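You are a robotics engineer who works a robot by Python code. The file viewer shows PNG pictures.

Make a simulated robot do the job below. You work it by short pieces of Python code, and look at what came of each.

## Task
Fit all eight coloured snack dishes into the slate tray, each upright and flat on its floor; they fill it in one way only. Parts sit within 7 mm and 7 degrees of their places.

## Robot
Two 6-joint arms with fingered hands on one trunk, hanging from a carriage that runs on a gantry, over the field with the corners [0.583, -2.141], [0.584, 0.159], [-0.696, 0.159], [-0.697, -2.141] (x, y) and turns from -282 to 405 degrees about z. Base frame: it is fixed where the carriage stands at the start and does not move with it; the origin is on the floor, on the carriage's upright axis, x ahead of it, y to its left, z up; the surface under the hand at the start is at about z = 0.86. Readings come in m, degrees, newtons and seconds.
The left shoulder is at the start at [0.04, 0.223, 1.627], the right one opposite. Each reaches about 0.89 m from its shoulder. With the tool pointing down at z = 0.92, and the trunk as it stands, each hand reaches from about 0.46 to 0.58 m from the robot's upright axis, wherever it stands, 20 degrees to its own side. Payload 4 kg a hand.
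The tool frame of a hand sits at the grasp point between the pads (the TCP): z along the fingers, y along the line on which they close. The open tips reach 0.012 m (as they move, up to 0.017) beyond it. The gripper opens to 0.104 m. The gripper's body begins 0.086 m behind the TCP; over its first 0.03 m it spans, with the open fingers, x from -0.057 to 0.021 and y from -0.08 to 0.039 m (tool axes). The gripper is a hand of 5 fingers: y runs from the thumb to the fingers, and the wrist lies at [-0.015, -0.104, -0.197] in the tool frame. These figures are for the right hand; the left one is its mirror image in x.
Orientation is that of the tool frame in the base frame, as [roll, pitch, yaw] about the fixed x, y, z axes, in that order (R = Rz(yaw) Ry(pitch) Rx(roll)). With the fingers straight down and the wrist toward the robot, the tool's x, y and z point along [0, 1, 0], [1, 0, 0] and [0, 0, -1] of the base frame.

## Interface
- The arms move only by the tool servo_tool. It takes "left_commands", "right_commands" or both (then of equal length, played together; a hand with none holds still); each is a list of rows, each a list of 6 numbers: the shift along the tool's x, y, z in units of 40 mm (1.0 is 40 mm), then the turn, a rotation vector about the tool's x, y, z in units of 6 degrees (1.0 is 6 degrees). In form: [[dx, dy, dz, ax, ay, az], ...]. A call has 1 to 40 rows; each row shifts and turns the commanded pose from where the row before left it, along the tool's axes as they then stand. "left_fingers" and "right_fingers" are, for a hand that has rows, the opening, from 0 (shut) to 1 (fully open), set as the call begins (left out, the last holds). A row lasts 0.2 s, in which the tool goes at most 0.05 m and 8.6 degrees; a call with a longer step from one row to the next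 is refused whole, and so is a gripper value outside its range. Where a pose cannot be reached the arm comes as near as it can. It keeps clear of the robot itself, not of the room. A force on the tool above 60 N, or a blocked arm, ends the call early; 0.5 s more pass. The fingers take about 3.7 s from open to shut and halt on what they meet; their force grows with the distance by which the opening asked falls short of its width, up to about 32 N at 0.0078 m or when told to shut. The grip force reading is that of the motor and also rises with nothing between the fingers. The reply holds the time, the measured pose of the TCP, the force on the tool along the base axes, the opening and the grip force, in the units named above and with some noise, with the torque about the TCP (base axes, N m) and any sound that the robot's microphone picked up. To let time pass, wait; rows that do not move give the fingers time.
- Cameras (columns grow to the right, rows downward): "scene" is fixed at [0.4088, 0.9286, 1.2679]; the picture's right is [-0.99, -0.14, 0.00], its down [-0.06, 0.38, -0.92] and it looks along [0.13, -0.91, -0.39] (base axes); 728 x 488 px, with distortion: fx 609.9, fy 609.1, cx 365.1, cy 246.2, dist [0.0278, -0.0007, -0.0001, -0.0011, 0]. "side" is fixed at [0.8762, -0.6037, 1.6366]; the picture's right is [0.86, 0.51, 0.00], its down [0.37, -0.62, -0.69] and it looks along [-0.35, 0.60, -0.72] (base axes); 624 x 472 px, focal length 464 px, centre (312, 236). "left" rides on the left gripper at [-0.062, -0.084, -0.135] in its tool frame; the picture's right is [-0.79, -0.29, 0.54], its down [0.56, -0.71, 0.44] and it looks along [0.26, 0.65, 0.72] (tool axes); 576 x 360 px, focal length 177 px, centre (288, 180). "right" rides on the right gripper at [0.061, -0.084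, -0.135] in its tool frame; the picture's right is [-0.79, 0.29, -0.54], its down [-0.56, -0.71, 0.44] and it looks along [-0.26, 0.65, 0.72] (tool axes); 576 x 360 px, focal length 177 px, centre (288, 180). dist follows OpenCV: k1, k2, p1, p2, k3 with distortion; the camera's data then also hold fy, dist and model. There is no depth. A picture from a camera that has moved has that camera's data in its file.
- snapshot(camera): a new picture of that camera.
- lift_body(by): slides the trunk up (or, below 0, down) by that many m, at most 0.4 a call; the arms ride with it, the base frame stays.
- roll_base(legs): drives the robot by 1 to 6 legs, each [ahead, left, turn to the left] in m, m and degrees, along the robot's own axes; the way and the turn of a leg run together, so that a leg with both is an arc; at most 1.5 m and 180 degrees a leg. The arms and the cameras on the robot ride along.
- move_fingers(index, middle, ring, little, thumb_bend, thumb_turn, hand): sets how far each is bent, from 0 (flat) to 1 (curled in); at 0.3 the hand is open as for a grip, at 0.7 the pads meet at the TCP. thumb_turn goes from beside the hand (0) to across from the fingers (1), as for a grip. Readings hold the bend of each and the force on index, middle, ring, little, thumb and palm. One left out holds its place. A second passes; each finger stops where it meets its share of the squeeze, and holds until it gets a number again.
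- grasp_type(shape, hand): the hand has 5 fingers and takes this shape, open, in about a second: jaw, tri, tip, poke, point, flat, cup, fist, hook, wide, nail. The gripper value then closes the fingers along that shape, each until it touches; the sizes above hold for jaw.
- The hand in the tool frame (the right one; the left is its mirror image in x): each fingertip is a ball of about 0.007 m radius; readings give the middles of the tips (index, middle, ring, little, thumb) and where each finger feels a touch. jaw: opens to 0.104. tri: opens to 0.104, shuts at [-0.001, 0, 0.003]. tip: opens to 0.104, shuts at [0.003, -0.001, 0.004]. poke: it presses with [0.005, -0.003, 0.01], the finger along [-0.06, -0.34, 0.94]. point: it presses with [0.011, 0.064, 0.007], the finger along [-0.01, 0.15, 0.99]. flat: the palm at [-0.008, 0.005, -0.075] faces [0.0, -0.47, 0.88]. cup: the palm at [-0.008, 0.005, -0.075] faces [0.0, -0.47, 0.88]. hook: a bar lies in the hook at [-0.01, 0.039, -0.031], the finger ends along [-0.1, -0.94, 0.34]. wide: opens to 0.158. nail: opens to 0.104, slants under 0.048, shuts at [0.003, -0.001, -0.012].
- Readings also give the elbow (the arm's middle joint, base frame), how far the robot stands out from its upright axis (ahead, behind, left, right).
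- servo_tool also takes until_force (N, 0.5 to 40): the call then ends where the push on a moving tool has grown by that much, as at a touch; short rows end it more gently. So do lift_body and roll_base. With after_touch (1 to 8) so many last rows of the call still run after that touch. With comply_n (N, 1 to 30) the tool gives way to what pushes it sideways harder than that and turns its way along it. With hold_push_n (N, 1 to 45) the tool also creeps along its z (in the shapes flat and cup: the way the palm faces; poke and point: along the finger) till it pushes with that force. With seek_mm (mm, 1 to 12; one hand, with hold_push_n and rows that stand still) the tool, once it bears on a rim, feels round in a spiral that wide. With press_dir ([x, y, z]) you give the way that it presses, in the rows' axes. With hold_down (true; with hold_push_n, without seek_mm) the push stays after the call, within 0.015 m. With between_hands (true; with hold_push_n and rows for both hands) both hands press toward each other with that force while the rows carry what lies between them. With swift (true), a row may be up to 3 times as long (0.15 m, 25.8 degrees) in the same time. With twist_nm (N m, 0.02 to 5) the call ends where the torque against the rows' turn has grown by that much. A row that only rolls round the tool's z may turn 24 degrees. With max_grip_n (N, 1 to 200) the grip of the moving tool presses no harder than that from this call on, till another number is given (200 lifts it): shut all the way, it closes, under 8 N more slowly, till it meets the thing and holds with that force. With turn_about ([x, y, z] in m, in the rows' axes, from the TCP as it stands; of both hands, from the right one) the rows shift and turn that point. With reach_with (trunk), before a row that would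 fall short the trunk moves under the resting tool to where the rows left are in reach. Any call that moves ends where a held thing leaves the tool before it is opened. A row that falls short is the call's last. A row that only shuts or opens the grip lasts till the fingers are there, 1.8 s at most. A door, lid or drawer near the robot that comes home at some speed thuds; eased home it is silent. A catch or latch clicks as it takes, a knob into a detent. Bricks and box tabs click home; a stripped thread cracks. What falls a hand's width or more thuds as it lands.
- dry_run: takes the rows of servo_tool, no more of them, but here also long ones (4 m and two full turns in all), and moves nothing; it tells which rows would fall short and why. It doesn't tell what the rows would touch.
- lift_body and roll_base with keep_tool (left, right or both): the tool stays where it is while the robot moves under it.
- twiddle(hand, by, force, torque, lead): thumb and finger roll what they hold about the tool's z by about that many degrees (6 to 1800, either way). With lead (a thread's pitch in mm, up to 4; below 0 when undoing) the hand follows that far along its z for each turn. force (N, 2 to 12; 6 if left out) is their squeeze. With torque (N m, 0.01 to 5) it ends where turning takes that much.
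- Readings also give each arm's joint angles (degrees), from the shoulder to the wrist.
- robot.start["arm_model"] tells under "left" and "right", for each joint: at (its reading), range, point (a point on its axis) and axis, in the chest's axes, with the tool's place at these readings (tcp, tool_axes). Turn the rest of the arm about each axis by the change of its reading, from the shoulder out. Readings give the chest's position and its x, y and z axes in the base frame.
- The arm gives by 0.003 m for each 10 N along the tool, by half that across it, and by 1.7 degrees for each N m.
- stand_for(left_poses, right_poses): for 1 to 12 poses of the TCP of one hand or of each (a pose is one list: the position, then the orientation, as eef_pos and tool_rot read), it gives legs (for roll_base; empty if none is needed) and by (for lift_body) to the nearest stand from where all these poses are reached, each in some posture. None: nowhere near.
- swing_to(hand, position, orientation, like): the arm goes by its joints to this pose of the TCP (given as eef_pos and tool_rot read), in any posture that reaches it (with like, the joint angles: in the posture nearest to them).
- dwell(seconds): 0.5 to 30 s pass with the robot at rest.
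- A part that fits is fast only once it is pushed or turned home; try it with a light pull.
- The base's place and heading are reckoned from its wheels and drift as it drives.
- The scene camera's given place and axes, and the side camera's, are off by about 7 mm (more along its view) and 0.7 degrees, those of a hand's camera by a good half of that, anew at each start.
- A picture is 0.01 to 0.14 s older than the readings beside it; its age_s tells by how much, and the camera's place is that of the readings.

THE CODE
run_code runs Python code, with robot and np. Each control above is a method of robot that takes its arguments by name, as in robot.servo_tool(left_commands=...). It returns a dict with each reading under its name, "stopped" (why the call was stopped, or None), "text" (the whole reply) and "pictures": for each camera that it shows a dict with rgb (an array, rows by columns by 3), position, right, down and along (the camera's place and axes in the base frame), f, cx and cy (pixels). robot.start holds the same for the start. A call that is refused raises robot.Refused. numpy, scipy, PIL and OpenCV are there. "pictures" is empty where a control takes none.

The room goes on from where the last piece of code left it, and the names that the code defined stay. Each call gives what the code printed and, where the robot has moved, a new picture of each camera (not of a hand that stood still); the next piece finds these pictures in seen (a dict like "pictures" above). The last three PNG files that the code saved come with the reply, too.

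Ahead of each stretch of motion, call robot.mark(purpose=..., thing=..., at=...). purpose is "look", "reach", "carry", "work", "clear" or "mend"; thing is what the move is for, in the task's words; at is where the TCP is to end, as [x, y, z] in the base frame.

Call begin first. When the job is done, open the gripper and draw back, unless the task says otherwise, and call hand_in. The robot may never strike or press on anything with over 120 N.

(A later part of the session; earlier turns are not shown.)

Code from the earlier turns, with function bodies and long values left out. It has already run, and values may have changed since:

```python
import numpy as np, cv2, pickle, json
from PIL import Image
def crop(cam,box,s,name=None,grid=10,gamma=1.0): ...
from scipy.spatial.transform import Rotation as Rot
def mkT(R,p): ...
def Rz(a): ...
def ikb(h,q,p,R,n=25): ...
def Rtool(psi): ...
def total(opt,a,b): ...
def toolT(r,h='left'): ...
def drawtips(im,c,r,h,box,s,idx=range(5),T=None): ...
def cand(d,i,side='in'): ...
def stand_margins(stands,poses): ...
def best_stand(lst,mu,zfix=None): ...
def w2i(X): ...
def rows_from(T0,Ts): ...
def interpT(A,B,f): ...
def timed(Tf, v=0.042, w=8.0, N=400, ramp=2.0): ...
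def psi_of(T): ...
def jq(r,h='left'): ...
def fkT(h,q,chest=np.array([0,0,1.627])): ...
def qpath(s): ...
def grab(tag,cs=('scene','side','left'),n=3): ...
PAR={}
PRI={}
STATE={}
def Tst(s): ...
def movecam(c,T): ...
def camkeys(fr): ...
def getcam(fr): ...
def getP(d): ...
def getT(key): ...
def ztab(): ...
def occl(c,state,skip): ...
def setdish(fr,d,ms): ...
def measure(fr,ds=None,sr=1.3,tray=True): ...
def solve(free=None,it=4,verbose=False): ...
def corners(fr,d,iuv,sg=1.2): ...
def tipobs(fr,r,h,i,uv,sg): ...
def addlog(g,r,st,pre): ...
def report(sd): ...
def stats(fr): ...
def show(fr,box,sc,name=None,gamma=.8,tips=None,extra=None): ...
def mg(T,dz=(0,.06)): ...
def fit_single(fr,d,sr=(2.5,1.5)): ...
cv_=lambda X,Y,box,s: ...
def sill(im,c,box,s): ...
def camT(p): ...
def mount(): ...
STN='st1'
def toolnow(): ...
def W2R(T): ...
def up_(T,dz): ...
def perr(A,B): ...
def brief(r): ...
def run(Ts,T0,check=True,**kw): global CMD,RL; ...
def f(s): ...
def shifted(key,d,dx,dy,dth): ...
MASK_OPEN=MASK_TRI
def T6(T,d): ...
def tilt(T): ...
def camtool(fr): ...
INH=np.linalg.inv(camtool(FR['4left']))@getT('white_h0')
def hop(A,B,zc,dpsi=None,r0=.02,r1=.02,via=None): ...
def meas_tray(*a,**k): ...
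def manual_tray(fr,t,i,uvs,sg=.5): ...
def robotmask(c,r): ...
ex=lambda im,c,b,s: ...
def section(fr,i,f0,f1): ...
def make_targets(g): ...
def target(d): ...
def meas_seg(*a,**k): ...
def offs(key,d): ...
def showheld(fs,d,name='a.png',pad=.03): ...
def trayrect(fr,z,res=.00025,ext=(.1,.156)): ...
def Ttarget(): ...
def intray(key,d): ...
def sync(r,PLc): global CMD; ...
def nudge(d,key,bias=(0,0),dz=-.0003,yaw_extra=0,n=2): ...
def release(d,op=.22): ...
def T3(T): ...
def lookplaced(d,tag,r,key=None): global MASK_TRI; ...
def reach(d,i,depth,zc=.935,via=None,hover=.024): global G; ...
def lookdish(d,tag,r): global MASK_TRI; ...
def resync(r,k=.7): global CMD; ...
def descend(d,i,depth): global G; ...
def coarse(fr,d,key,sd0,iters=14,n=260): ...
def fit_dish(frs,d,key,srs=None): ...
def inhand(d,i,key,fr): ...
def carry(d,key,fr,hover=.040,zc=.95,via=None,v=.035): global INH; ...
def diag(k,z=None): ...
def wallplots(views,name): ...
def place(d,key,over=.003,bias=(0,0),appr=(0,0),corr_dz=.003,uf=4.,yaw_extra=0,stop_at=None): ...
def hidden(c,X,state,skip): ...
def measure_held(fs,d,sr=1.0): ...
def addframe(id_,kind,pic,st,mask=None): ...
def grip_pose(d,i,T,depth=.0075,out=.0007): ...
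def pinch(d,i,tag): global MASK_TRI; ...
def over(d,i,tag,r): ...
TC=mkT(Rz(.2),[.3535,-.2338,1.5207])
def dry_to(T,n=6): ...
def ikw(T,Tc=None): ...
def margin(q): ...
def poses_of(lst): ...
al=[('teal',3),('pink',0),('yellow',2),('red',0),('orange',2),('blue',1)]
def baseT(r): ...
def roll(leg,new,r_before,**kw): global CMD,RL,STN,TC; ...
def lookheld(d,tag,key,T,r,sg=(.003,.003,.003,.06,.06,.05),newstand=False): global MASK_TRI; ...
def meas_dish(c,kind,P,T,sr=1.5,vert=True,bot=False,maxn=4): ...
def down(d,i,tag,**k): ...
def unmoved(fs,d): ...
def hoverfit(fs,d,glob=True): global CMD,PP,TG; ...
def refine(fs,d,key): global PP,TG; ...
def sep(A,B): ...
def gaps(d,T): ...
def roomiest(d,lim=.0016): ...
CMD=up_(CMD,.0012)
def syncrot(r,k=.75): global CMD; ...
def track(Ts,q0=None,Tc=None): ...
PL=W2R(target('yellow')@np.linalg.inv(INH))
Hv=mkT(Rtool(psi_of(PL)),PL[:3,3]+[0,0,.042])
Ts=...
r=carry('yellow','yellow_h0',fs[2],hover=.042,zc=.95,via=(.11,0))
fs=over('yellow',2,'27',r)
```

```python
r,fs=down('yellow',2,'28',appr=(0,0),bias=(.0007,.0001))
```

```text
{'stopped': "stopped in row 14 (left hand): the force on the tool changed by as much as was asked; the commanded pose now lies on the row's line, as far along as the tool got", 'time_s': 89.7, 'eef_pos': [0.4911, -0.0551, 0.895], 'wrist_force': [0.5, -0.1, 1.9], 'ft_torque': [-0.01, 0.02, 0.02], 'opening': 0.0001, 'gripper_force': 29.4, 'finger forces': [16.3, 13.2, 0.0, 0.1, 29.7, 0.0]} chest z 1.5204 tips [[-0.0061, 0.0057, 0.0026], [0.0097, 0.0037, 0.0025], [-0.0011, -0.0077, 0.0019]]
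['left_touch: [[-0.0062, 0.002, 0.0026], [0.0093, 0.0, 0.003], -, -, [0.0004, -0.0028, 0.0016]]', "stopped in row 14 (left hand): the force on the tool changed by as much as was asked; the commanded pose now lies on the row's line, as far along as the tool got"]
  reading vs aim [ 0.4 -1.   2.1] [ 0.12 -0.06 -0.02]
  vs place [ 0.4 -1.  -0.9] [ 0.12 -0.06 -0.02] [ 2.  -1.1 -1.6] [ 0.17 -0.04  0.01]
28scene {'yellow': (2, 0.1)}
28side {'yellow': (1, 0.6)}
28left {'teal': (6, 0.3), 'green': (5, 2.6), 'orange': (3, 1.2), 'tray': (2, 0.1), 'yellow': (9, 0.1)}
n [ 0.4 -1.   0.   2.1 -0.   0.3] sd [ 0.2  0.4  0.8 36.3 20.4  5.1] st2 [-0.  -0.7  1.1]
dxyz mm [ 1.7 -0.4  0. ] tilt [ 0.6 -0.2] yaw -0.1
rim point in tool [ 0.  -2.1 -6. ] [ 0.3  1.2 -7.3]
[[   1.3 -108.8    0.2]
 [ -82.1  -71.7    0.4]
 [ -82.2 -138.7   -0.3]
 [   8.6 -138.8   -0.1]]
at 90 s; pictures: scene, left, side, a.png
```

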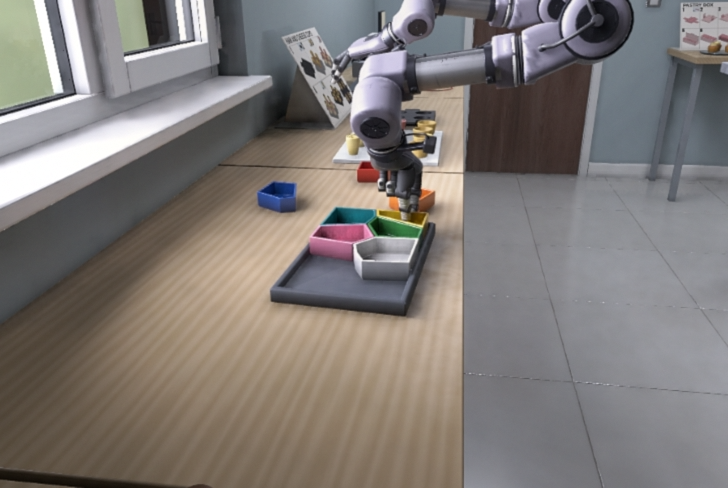

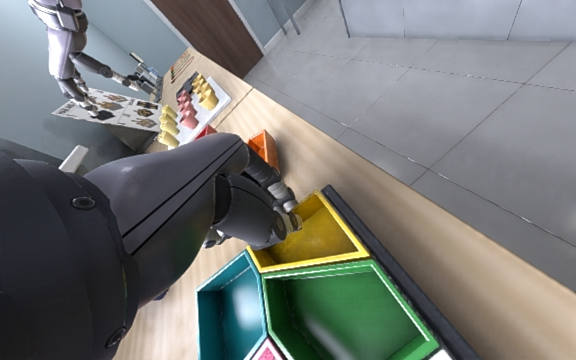

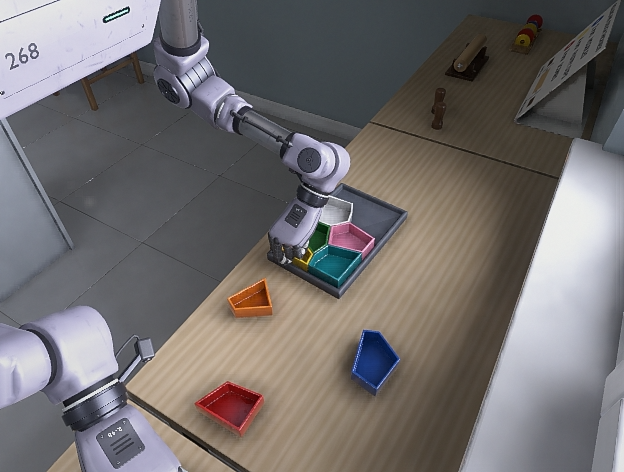

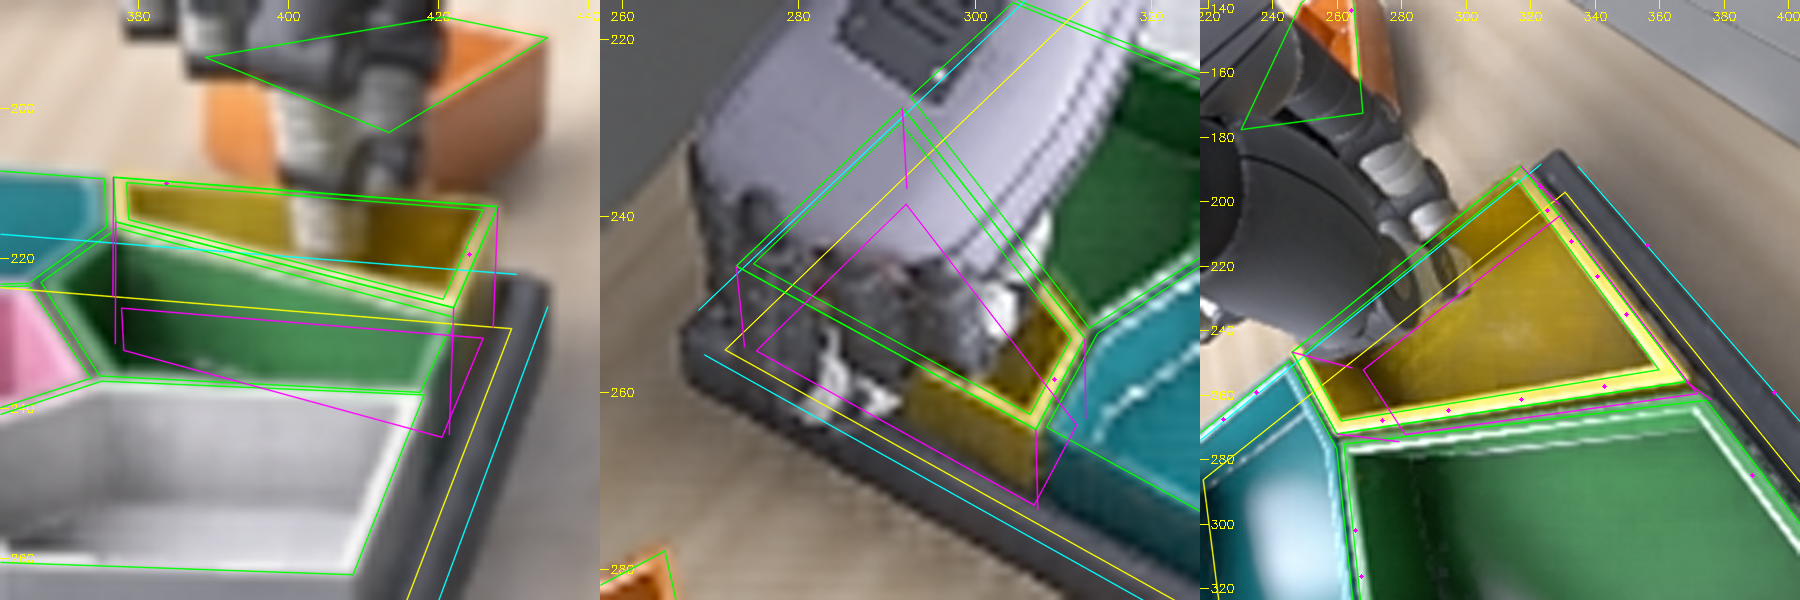

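```python
CMD=up_(CMD,.0005)
r=release('yellow'); fs=lookplaced('yellow','29',r); unmoved(fs,'red')
X=np.array([[.106,-.396,-19,1.5204],[.126,-.431,-19,1.5204],[.13,-.41,-16,1.5204],[.15,-.43,-13,1.5204],[.17,-.45,-10,1.5204],[.2,-.48,-5,1.5204],[.22,-.52,0,1.5204]])
print(np.c_[X[:,:3],stand_margins(X,poses_of(al[3:])).round()])
Tl=up_(CMD,.04)
for e in X[[0,3]]: print(stand_margins(np.array([np.array([.3192,-.2942,.4,1.5204])*(1-f)+e*f for f in np.linspace(0,1,6)]),np.array([np.r_[Tl[:3,3],psi_of(Tl)],[.52,-.14,.935,-98]])).round().T)
```

```text
{'stopped': None, 'time_s': 91.2, 'eef_pos': [0.4911, -0.0551, 0.8948], 'wrist_force': [-0.6, 0.1, -0.2], 'ft_torque': [0.01, 0.01, 0.04], 'opening': 0.0226, 'gripper_force': 0.2, 'finger forces': [0.0, 0.0, 0.0, 0.0, 0.0, 0.0]} chest z 1.5204 tips [[-0.0073, 0.0185, 0.0041], [0.0099, 0.0189, 0.0034], [-0.0001, -0.0202, 0.003]]
['left_mean force: [-0.35, -0.15, 0.32]', 'right_mean force: [0.08, 0.03, -0.09]']
  reading vs aim [ 0.4 -1.  -0.4] [ 0.12 -0.06 -0.02]
29scene {'yellow': (3, 2.6)}
29side {'yellow': (1, 0.1)}
29left {'teal': (6, 0.4), 'green': (6, 2.1), 'orange': (3, 1.0), 'tray': (2, 0.2), 'yellow': (9, 0.7)}
dxyz mm [ 1.7 -3.5  0. ] tilt [0. 0.] yaw 0.7
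red check [(0.2, 0.1, -0.1, 8.0, 0.7)]
[[  0.106  -0.396 -19.     22.     36.     20.     34.     28.     14.     27.     16.     20.     23.     34.     33.   ]
 [  0.126  -0.431 -19.     31.     33.     31.     30.     38.     13.     40.     13.     25.     19.     36.     30.   ]
 [  0.13   -0.41  -16.     15.     36.     12.     34.     25.     15.     23.     17.     25.     24.     36.     34.   ]
 [  0.15   -0.43  -13.     12.     35.      8.     35.     26.     16.     23.     18.     27.     23.     37.     34.   ]
 [  0.17   -0.45  -10.      9.     33.      5.     35.     28.     16.     25.     19.     28.     21.     38.     33.   ]
 [  0.2    -0.48   -5.      5.     30.     -0.     35.     31.     15.     29.     20.     29.     16.     39.     32.   ]
 [  0.22   -0.52    0.      7.     22.      2.     33.     32.     -2.     38.     20.     28.     -6.     40.     25.   ]]
[[25. 30. 35. 38. 36. 33.]
 [16. 22. 27. 32. 37. 41.]]
[[25. 29. 34. 38. 36. 33.]
 [16. 21. 25. 30. 34. 37.]]
at 91 s; pictures: scene, left, side
```

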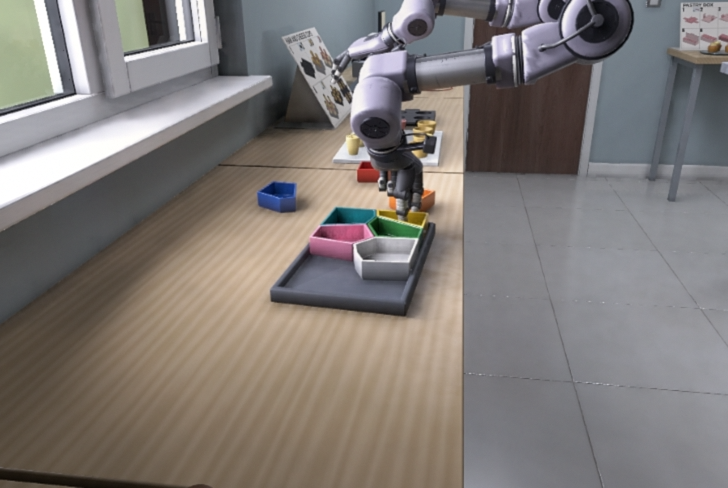

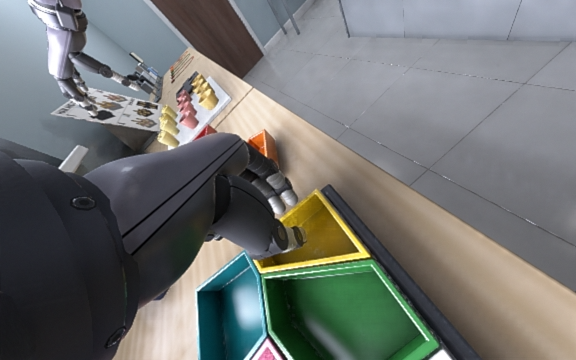

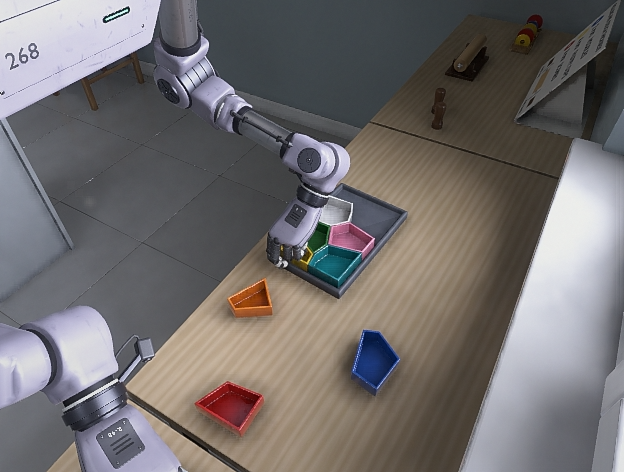

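```python
PAR['yellow_t0']=T3(getT('yellow_h2'))
for sr in (1.2,1.): measure_held(fs,'yellow',sr); solve(['yellow_t0','n_29left'])
print(*offs('yellow_t0','yellow'))
G=W2R(grip_pose('red',0,getT(STATE['red']),.0085)); robot.mark(purpose='reach',thing='red snack dish',at=G[:3,3].round(4).tolist())
T0=CMD; Tl=mkT(Rtool(psi_of(T0)),T0[:3,3]+[0,0,.042]); r=run(timed(lambda s:interpT(T0,Tl,s),v=.03),T0,left_fingers=.25)
x,y,h=r['robot x, y, heading']; th=np.radians(-18-h); dl=Rz(-h)[:2,:2]@np.array([.12-x,-.405-y]); V=np.array([[np.sin(th),np.cos(th)-1],[1-np.cos(th),np.sin(th)]])/th; leg=np.r_[np.linalg.solve(V,dl),np.degrees(th)].round(3).tolist(); print(leg)
r=roll(leg,'st3',r,keep_tool='left'); CMD=interpT(toolT(r),toolnow(),.5); print(*perr(CMD,Tl),r['right_eef_pos']); PRI['st3']=(PRI['st3'][0],np.array([.006,.006,.015]))
TC=mkT(np.array(r['chest axes']).T,r['chest position'])
g=grab('st3'); MASK_TRI=MASK_OPEN; fs=addlog(g,r,STN,'30'); show(fs[2],(150,100,450,360),5,'a.png')
```

```text
dxyz mm [1.8 0.1 0. ] tilt [0. 0.] yaw -0.0
{'stopped': None, 'time_s': 92.5, 'eef_pos': [0.4898, -0.0565, 0.9378], 'wrist_force': [-0.5, -0.3, 0.2], 'ft_torque': [0.0, -0.03, -0.02], 'opening': 0.0242, 'gripper_force': 0.0, 'finger forces': [0.1, 0.0, 0.0, 0.0, 0.0, 0.0]} chest z 1.5204 tips [[-0.0066, 0.0207, 0.0037], [0.0105, 0.0203, 0.0038], [0.0008, -0.0204, 0.0037]]
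  reading vs aim [-0.9 -2.4  0.6] [-0.26 -0.25 -0.01]
[-0.182, -0.141, -18.4]
{'stopped': None, 'time_s': 97.8, 'eef_pos': [0.4913, -0.0522, 0.9374], 'wrist_force': [-0.7, 0.5, -1.1], 'ft_torque': [-0.03, 0.0, 0.02], 'opening': 0.0242, 'gripper_force': 0.1, 'finger forces': [0.0, 0.0, 0.0, 0.1, 0.1, 0.0]} chest z 1.5195 tips [[-0.0066, 0.0207, 0.0037], [0.0105, 0.0203, 0.0038], [0.0008, -0.0204, 0.0037]]
[0.3205, -0.2941, 0.4] [0.1217, -0.4031, -18.1] [0.3191, -0.2944, 1.5204] [0.1188, -0.401, 1.5195]
reading vs aim [132.  177.3   0.2] [ 0.09 -0.04 18.59] [131.8 177.8   1.1] [ 0.22 -0.1  18.66]
[0.5 2.1 0.7] [ 0.16 -0.04  0.12] [0.3536, -0.7683, 1.0374]
at 98 s; pictures: scene, right, left, side, a.png
```

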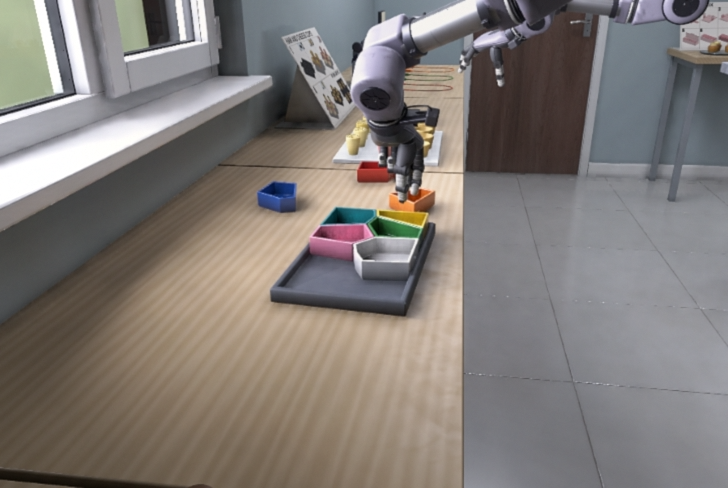

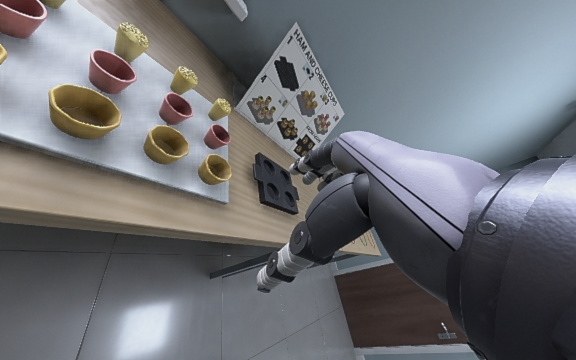

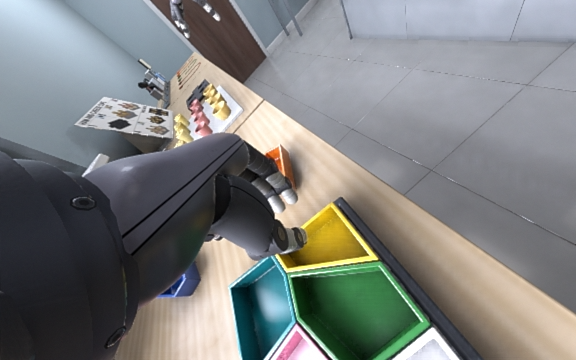

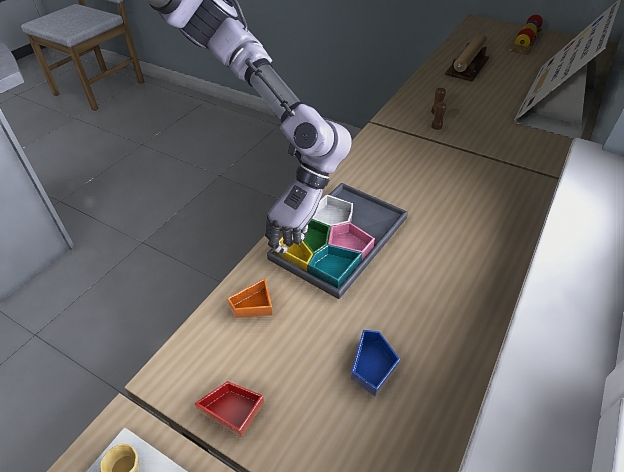

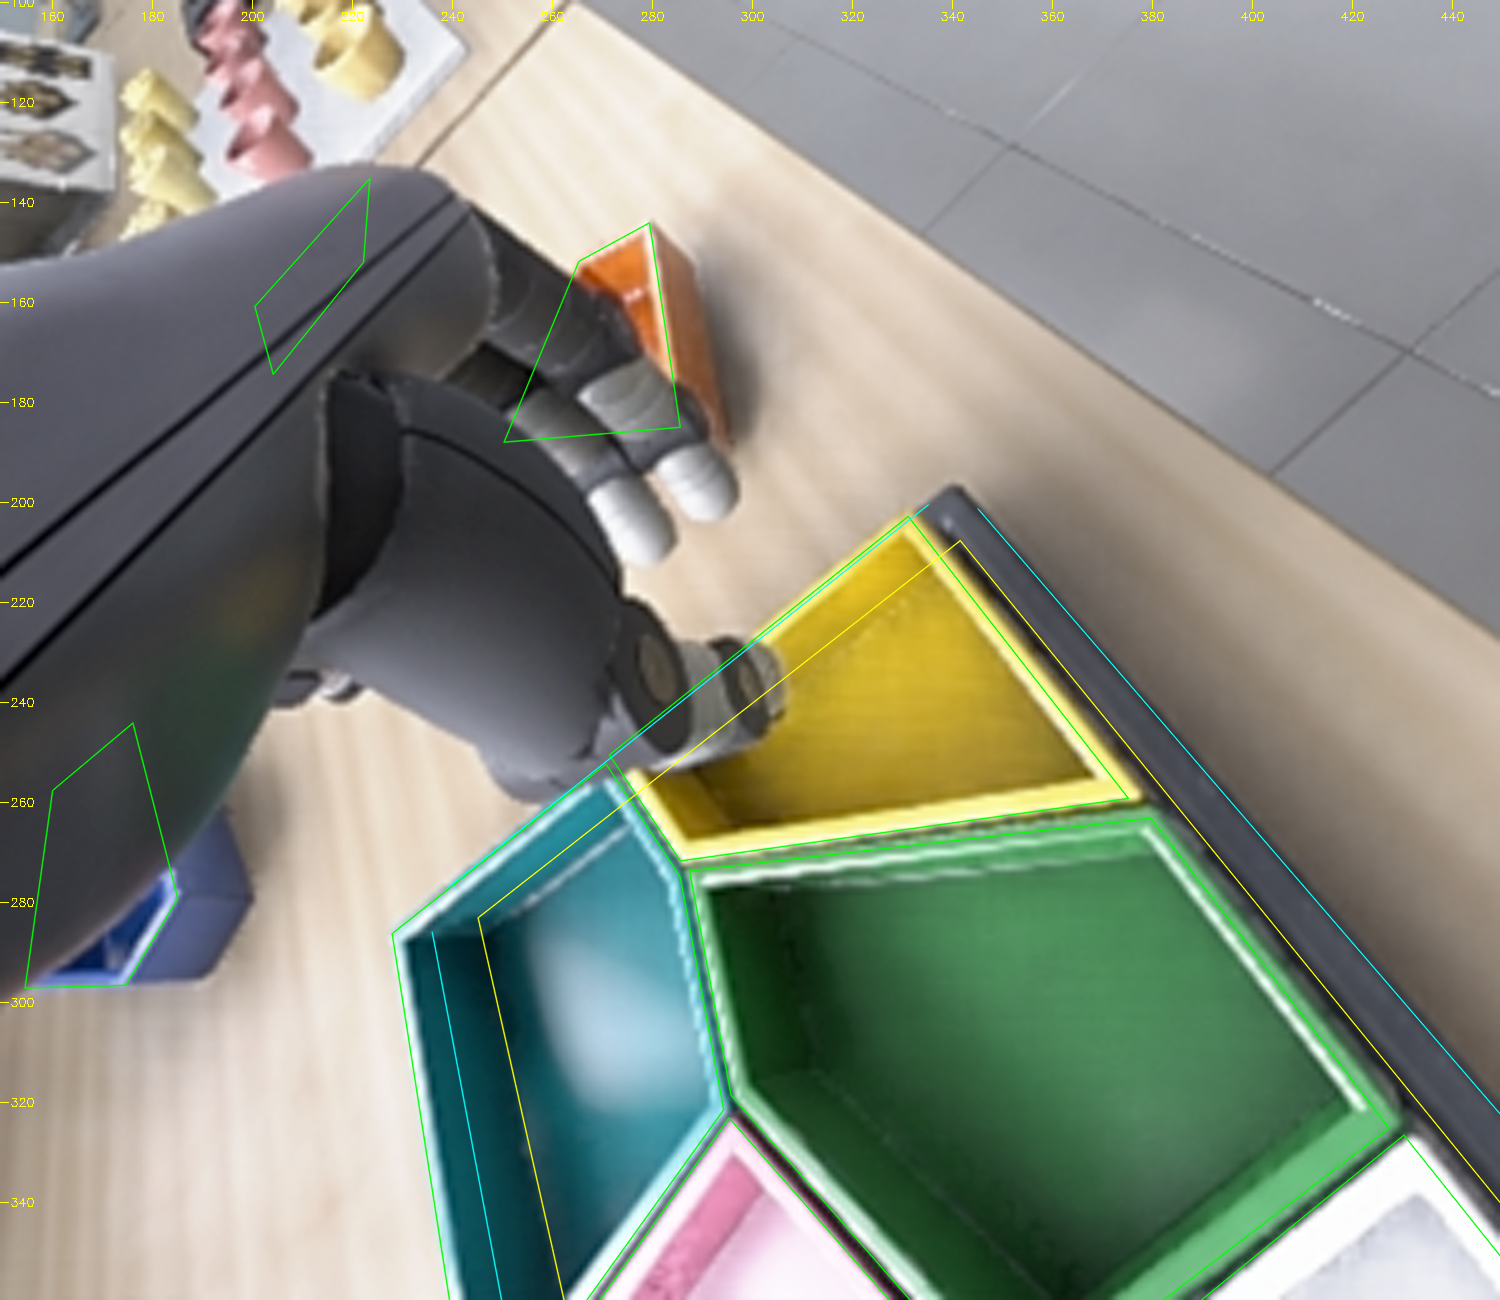

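```python
for sr in (2,1.3): measure(fs[2],sr=sr); solve(['st3','n_30left'])
print(PAR['st3']*1000); unmoved(fs,'red')
r=reach('red',0,.0085,zc=.938); syncrot(r); fs=lookdish('red','31',r); hoverfit(fs,'red'); show(fs[2],(200,150,450,360),4,'a.png',tips=r,gamma=.8); show(fs[1],(260,175,415,300),8,'b.png')
```

```text
[ 0.7432 -1.1174  1.6173]
red check [(0.5, -0.1, -0.4, 9.0, 0.5)]
{'stopped': None, 'time_s': 100.8, 'eef_pos': [0.5858, -0.4045, 0.91], 'wrist_force': [0.6, 0.3, -0.4], 'ft_torque': [0.02, -0.04, 0.01], 'opening': 0.0243, 'gripper_force': 0.1, 'finger forces': [0.0, 0.0, 0.1, 0.0, 0.0, 0.0]} chest z 1.5195 tips [[-0.0066, 0.0207, 0.0037], [0.0105, 0.0203, 0.0038], [0.0008, -0.0204, 0.0037]]
  reading vs aim [-0.6  0.3  0.3] [ 0.   -0.1   0.24]
cam vs aim [ 0.3  0.1 -0.9] [ 0.11 -0.01  0.03]
31scene (0.8, 1.0, 0.9, 4.0, 0.1)
31side None
31left (1.7, -0.4, 0.3, 12.0, 0.6)
n 2942 mad 0.6458391755413256
zr [890.7] +- [0.3]
dim [ 3.  31.3] +- [0.1 0.1]
TR [547.7  78.6 -88.5  85.1 141.6   8.4  21.9  10.2] +- [0.3 0.4 1.1 0.2 0.3 0.2 0.2 0.1]
c_left [-1.   0.1 -5.2  5.5  0.8  4.8] +- [0.3 0.3 0.3 0.7 0.7 0.8]
st1 [ 0.1 -0.   1.2] +- [0.5 0.5 1.1]
st2 [-0.2 -0.7  0.7] +- [0.4 0.5 1.2]
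Q [ 86.1345 141.7549   3.6251]
extent [ 84.0197 139.0174] res 0.1336835898875094
31scene {'yellow': (7, 0.6), 'teal': (8, 0.7), 'green': (8, 1.4), 'white': (25, 0.7), 'pink': (18, 1.1)}
31side {'yellow': (14, 0.5), 'teal': (14, 1.3), 'green': (8, 2.3), 'white': (10, 0.7), 'pink': (9, 0.6)}
31left {'red': (14, 0.6)}
yellow dxyz mm [1.6 0.3 0. ] tilt [0. 0.] yaw 0.2
teal dxyz mm [0.6 1.8 0. ] tilt [0. 0.] yaw -0.1
green dxyz mm [1.1 0.3 0. ] tilt [0. 0.] yaw -0.6
white dxyz mm [ 0.2 -0.5  0. ] tilt [0. 0.] yaw 0.5
pink dxyz mm [0.6 0.5 0. ] tilt [0. 0.] yaw -0.0
tool by picture [-0.2  0.4 -0.8]
at 101 s; pictures: scene, left, side, a.png, b.png
```

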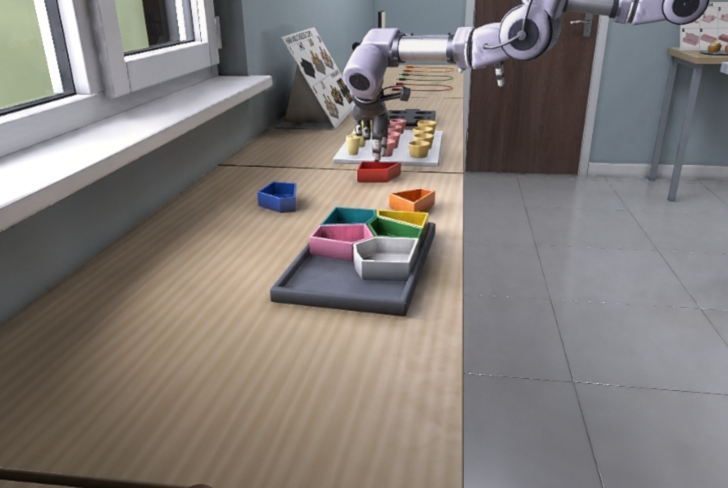

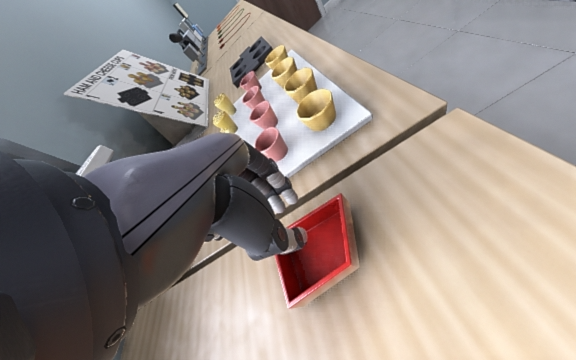

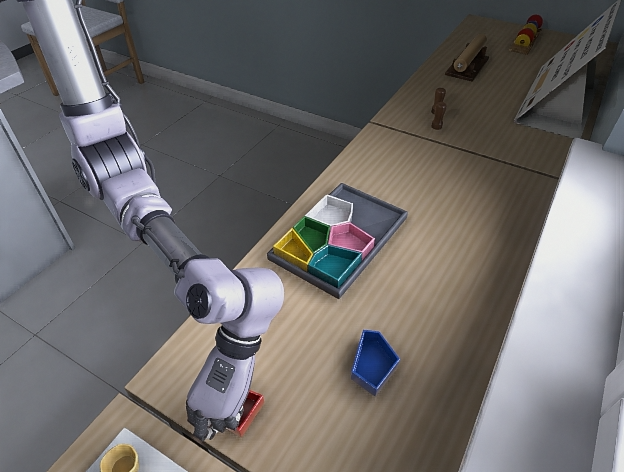

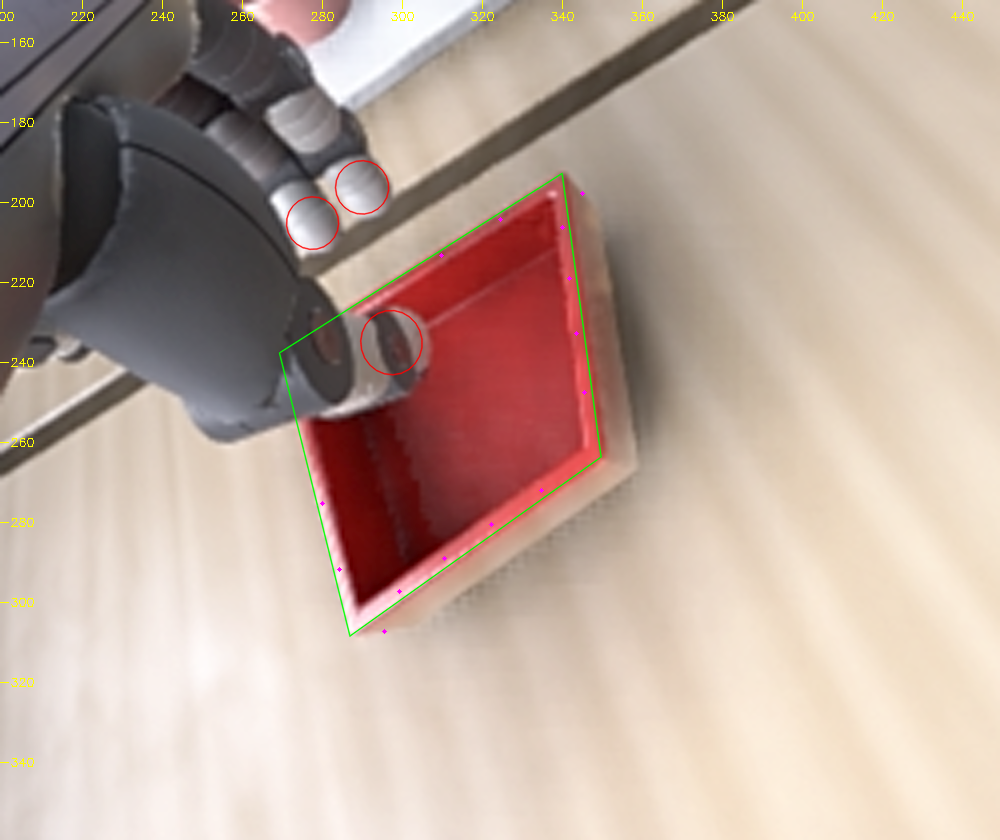

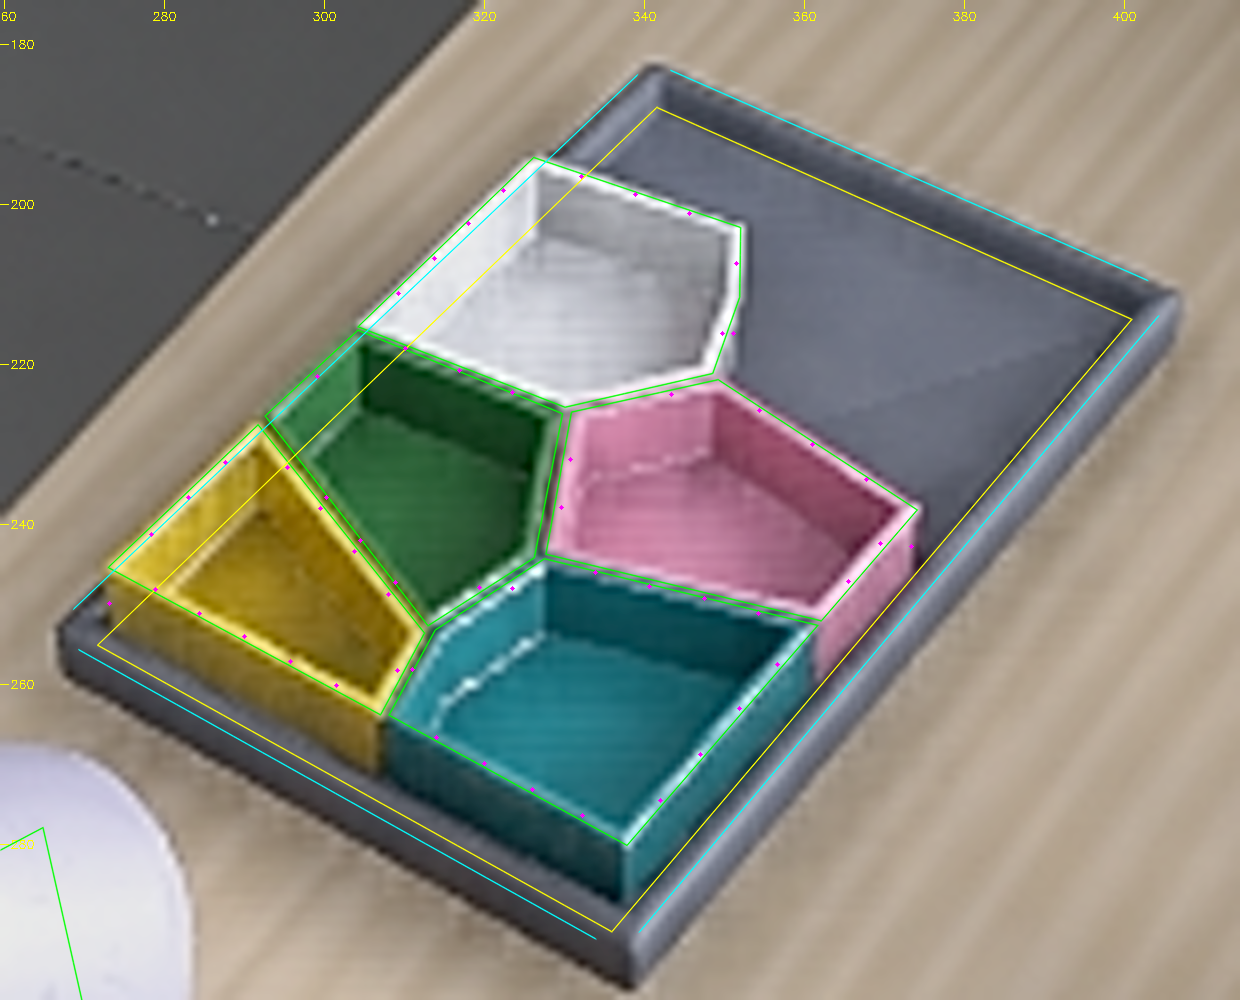

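```python
def pickvia(A,B,zc,opts=((0,0),(.03,0),(.06,0),(.1,0),(-.03,0),(-.06,0))):
    for via in opts:
        t=track(timed(hop(A,B,zc,r0=.025,via=via),v=.035)); m=margin(np.radians(t[:,:6])).min(); print('via',via,t[:,6].max().round(1),t[:,7].min().round(1),m.round(1))
        if t[:,6].max()<.5 and t[:,7].min()>10 and m>6: return via
    raise RuntimeError('no way')
via=pickvia(G,up_(W2R(grip_pose('red',0,target('red'))),.042),.95)
r=descend('red',0,.0085); fs=pinch('red',0,'32')
r=carry('red','red_h0',fs[2],hover=.042,zc=.95,via=via); syncrot(r); resync(r,.7); fs=over('red',0,'33',r)
refine(fs,'red','red_h1'); ap=roomiest('red'); show(fs[2],(210,140,490,360),5,'b.png')
```

```text
via (0, 0) 0.0 34.5 18.3
{'stopped': None, 'time_s': 101.8, 'eef_pos': [0.5875, -0.4063, 0.8856], 'wrist_force': [0.1, -0.4, 0.3], 'ft_torque': [0.02, -0.03, 0.03], 'opening': 0.0243, 'gripper_force': 0.0, 'finger forces': [0.1, 0.1, 0.0, 0.0, 0.0, 0.1]} chest z 1.5195 tips [[-0.0066, 0.0207, 0.0037], [0.0105, 0.0203, 0.0038], [0.0008, -0.0204, 0.0037]]
  reading vs aim [-0.1 -1.3 -0.1] [ 0.1  -0.1   0.06]
{'stopped': None, 'time_s': 103.5, 'eef_pos': [0.5872, -0.4066, 0.8852], 'wrist_force': [0.3, 0.1, -0.7], 'ft_torque': [-0.04, -0.04, -0.02], 'opening': 0.0001, 'gripper_force': 32.4, 'finger forces': [15.3, 15.9, 0.0, 0.0, 31.3, 0.0]} chest z 1.5195 tips [[-0.0062, 0.0078, 0.0044], [0.0098, 0.0061, 0.0046], [0.0014, -0.0062, 0.0029]]
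['left_mean force: [0.04, -0.06, 0.0]', 'left_touch: [[-0.006, 0.0034, 0.0038], [0.0099, 0.0017, 0.0028], -, -, [0.0009, -0.0007, 0.0027]]', 'right_mean force: [0.1, -0.27, 0.01]']
  reading vs aim [-0.4 -1.6 -0.5] [ 0.   -0.1   0.06]
{'stopped': None, 'time_s': 104.4, 'eef_pos': [0.5874, -0.4065, 0.8853], 'wrist_force': [-0.5, 0.2, -0.3], 'ft_torque': [-0.01, 0.03, -0.02], 'opening': 0.0001, 'gripper_force': 30.4, 'finger forces': [15.6, 14.5, 0.1, 0.0, 30.1, 0.1]} chest z 1.5195 tips [[-0.0062, 0.0078, 0.0044], [0.0098, 0.0056, 0.0029], [0.0001, -0.0056, 0.0027]]
['left_mean force: [0.05, -0.03, -0.04]', 'left_touch: [[-0.0063, 0.0031, 0.0036], [0.0096, 0.001, 0.0032], -, -, [-0.0003, -0.0012, 0.0035]]', 'right_mean force: [-0.05, 0.3, -0.08]']
moved by pinch [-3.  -1.7  0.3 -1.7  4.6 91.3]
rim point in tool [-0.6  0.1 -5.5] [-0.2 -0.3 -5.3]
{'stopped': None, 'time_s': 109.9, 'eef_pos': [0.5182, 0.2214, 0.9375], 'wrist_force': [0.1, -0.8, -1.0], 'ft_torque': [0.04, 0.02, 0.02], 'opening': 0.0001, 'gripper_force': 29.4, 'finger forces': [16.2, 13.6, 0.0, 0.0, 29.9, 0.0]} chest z 1.5195 tips [[-0.0059, 0.0079, 0.004], [0.0098, 0.0056, 0.0029], [0.0001, -0.0056, 0.0027]]
['left_touch: [[-0.0069, 0.0043, 0.0039], [0.0096, 0.0018, 0.003], -, -, [-0.0001, -0.001, 0.0023]]']
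  reading vs aim [3. 1. 0.] [-0.06  0.21 -0.44]
33scene {'red': (6, 0.4)}
33side {'red': (9, 2.2)}
33left {'white': (10, 0.6), 'pink': (2, 0.6), 'tray': (4, 1.2), 'red': (13, 0.5)}
n [ 0.3 -0.3  0.6 -1.4 -1.5  0.2] sd [ 0.2  0.2  0.3 10.   6.9  5.4] st3 [ 0.2 -0.9  0.4]
dxyz mm [ 2.7  1.6 39. ] tilt [-0.3 -2.7] yaw 1.8
rim point in tool [-0.5  0.1 -3.7] [-0.3 -2.9 -7.2]
extent [ 84.007  139.0321] res 0.14576063494285696
33left {'white': (11, 1.5), 'pink': (2, 0.3), 'tray': (4, 1.7), 'red': (12, 0.5)}
c_left [-1.   0.  -5.2  5.3  0.5  4.7] n [ 0.4 -0.6  0.1 -2.  -1.9  0.6]
yellow dxyz mm [1.6 0.3 0. ] tilt [0. 0.] yaw 0.2
teal dxyz mm [0.6 1.8 0. ] tilt [0. 0.] yaw -0.1
green dxyz mm [1.1 0.3 0. ] tilt [0. 0.] yaw -0.6
white dxyz mm [ 0.1 -0.6  0. ] tilt [0. 0.] yaw 0.5
pink dxyz mm [0.6 0.5 0. ] tilt [0. 0.] yaw 0.0
red dxyz mm [ 2.9  1.6 39.2] tilt [-0.1 -2.3] yaw 1.8
nominal {'-x': 1.08, '+y': 1.16, 'white': 3.26} best [ 1.6 -0.8] {'-x': 2.74, '+y': 1.82, 'white': 2.4}
at 110 s; pictures: scene, left, side, a.png, b.png
```

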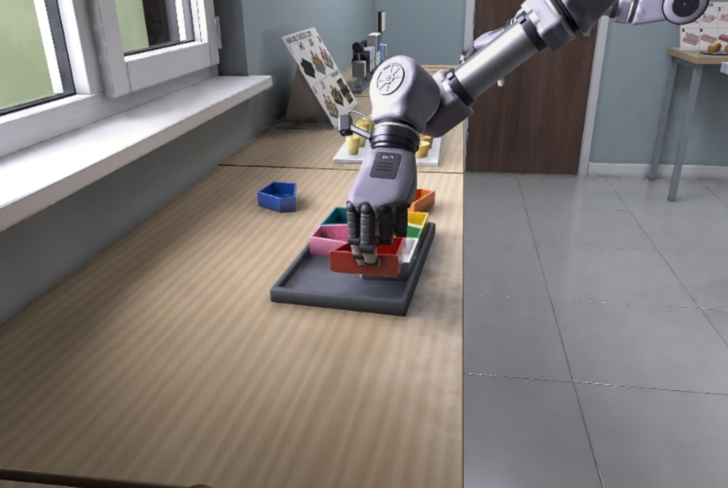

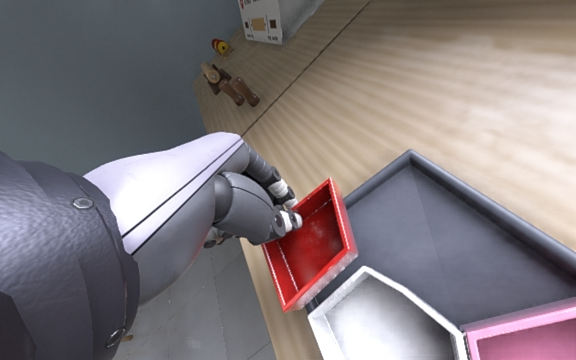

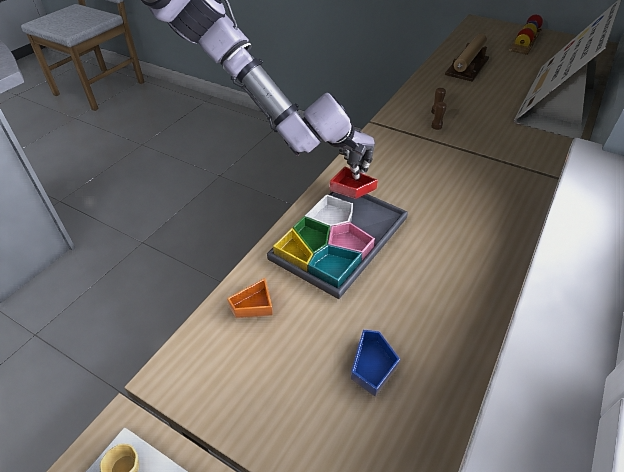

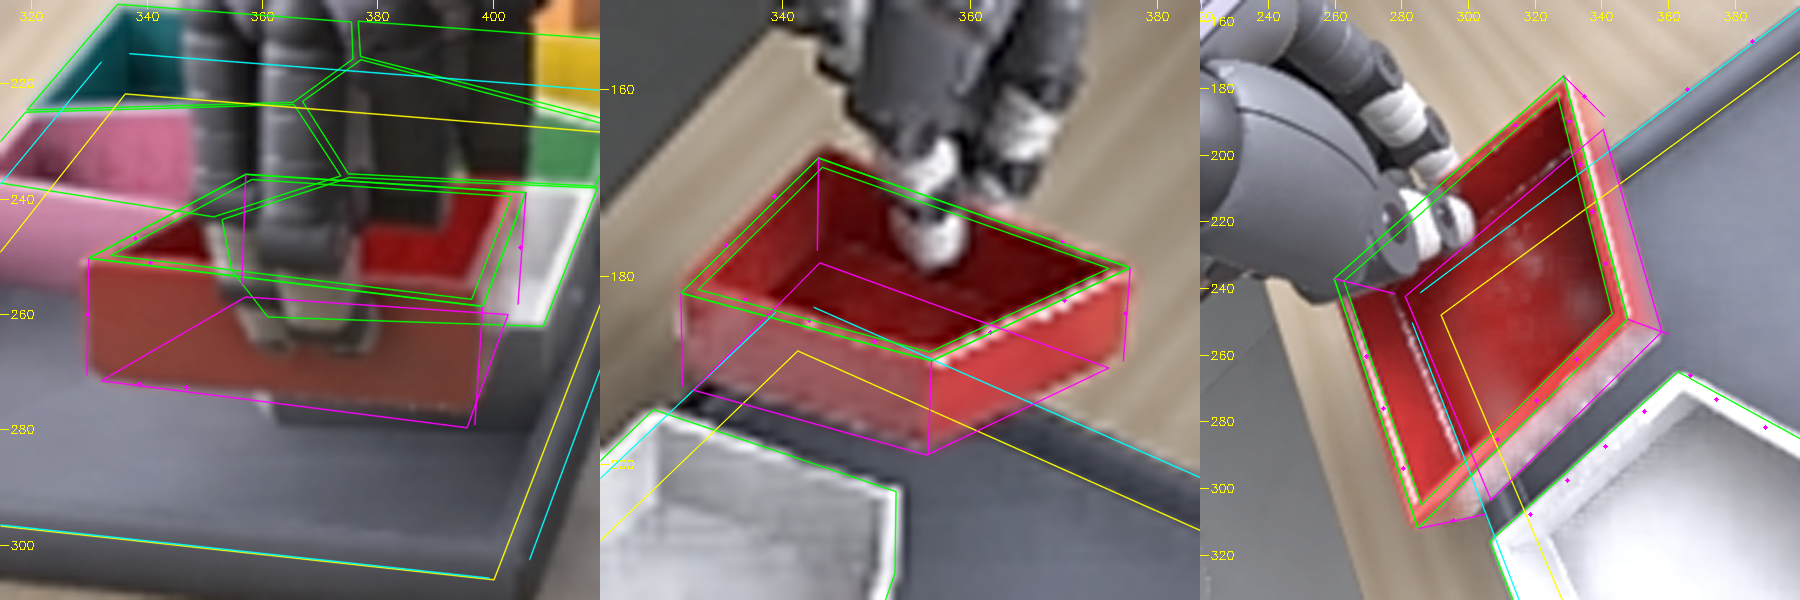

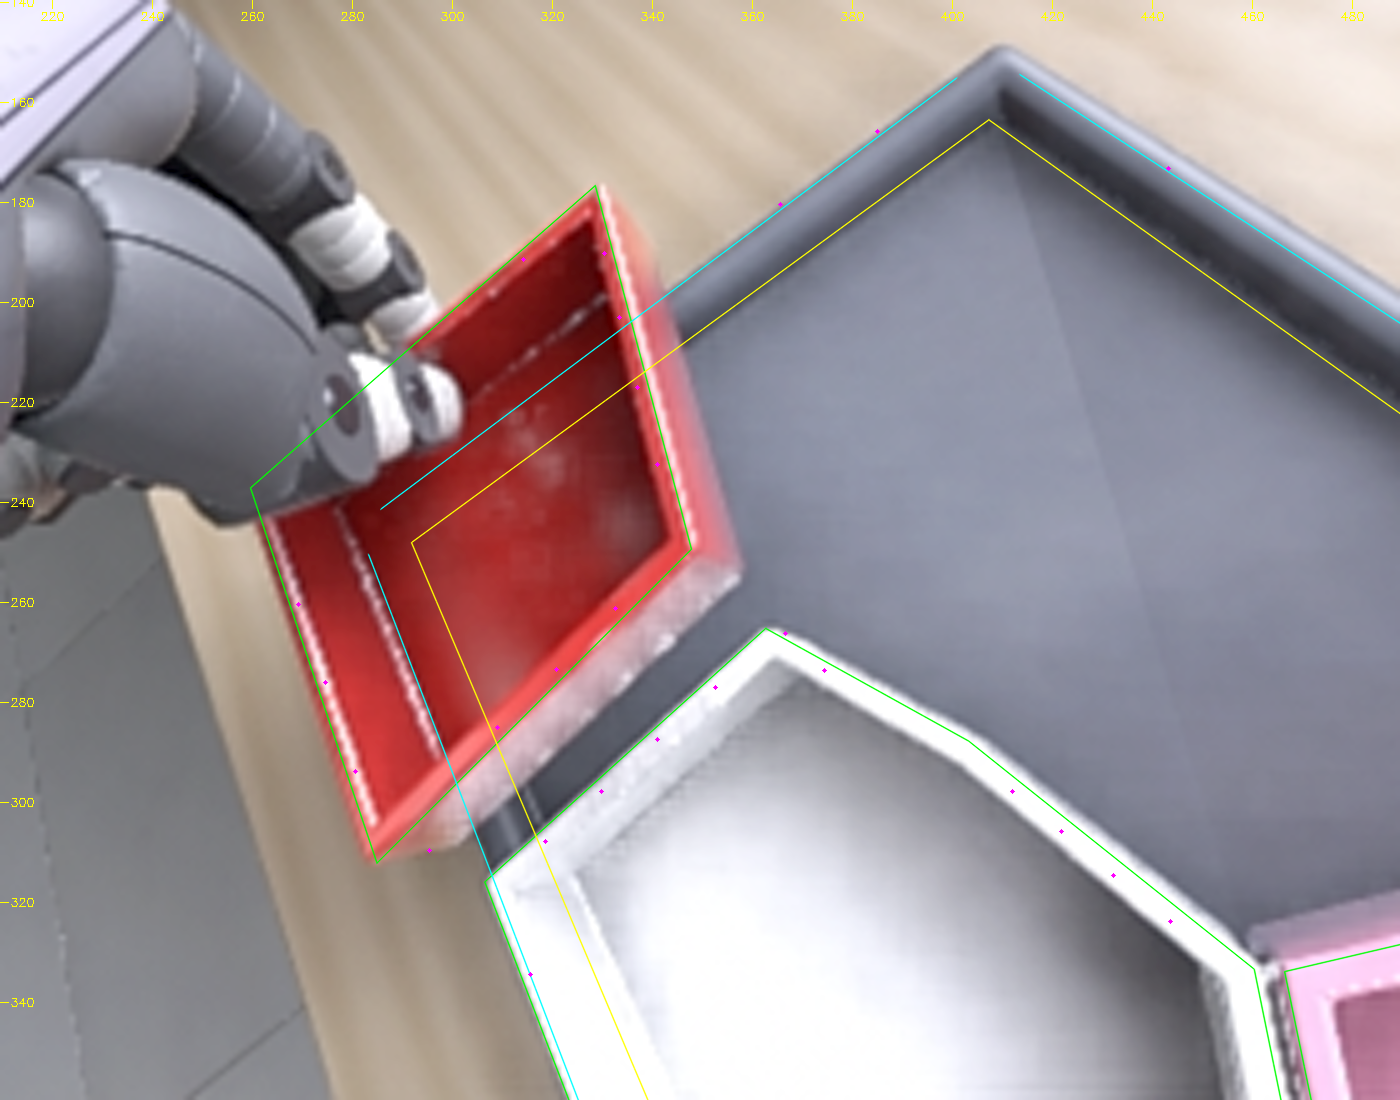

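```python
Image.fromarray(np.hstack([crop(fs[0]['pic'],(322,228,414,288),11,grid=10,gamma=.8),crop(fs[1]['pic'],(324,160,384,204),15,grid=10,gamma=.8)])).save('a.png')
crop(fs[2]['pic'],(250,170,370,320),7,'b.png')
```

```text
at 110 s; pictures: a.png, b.png
```

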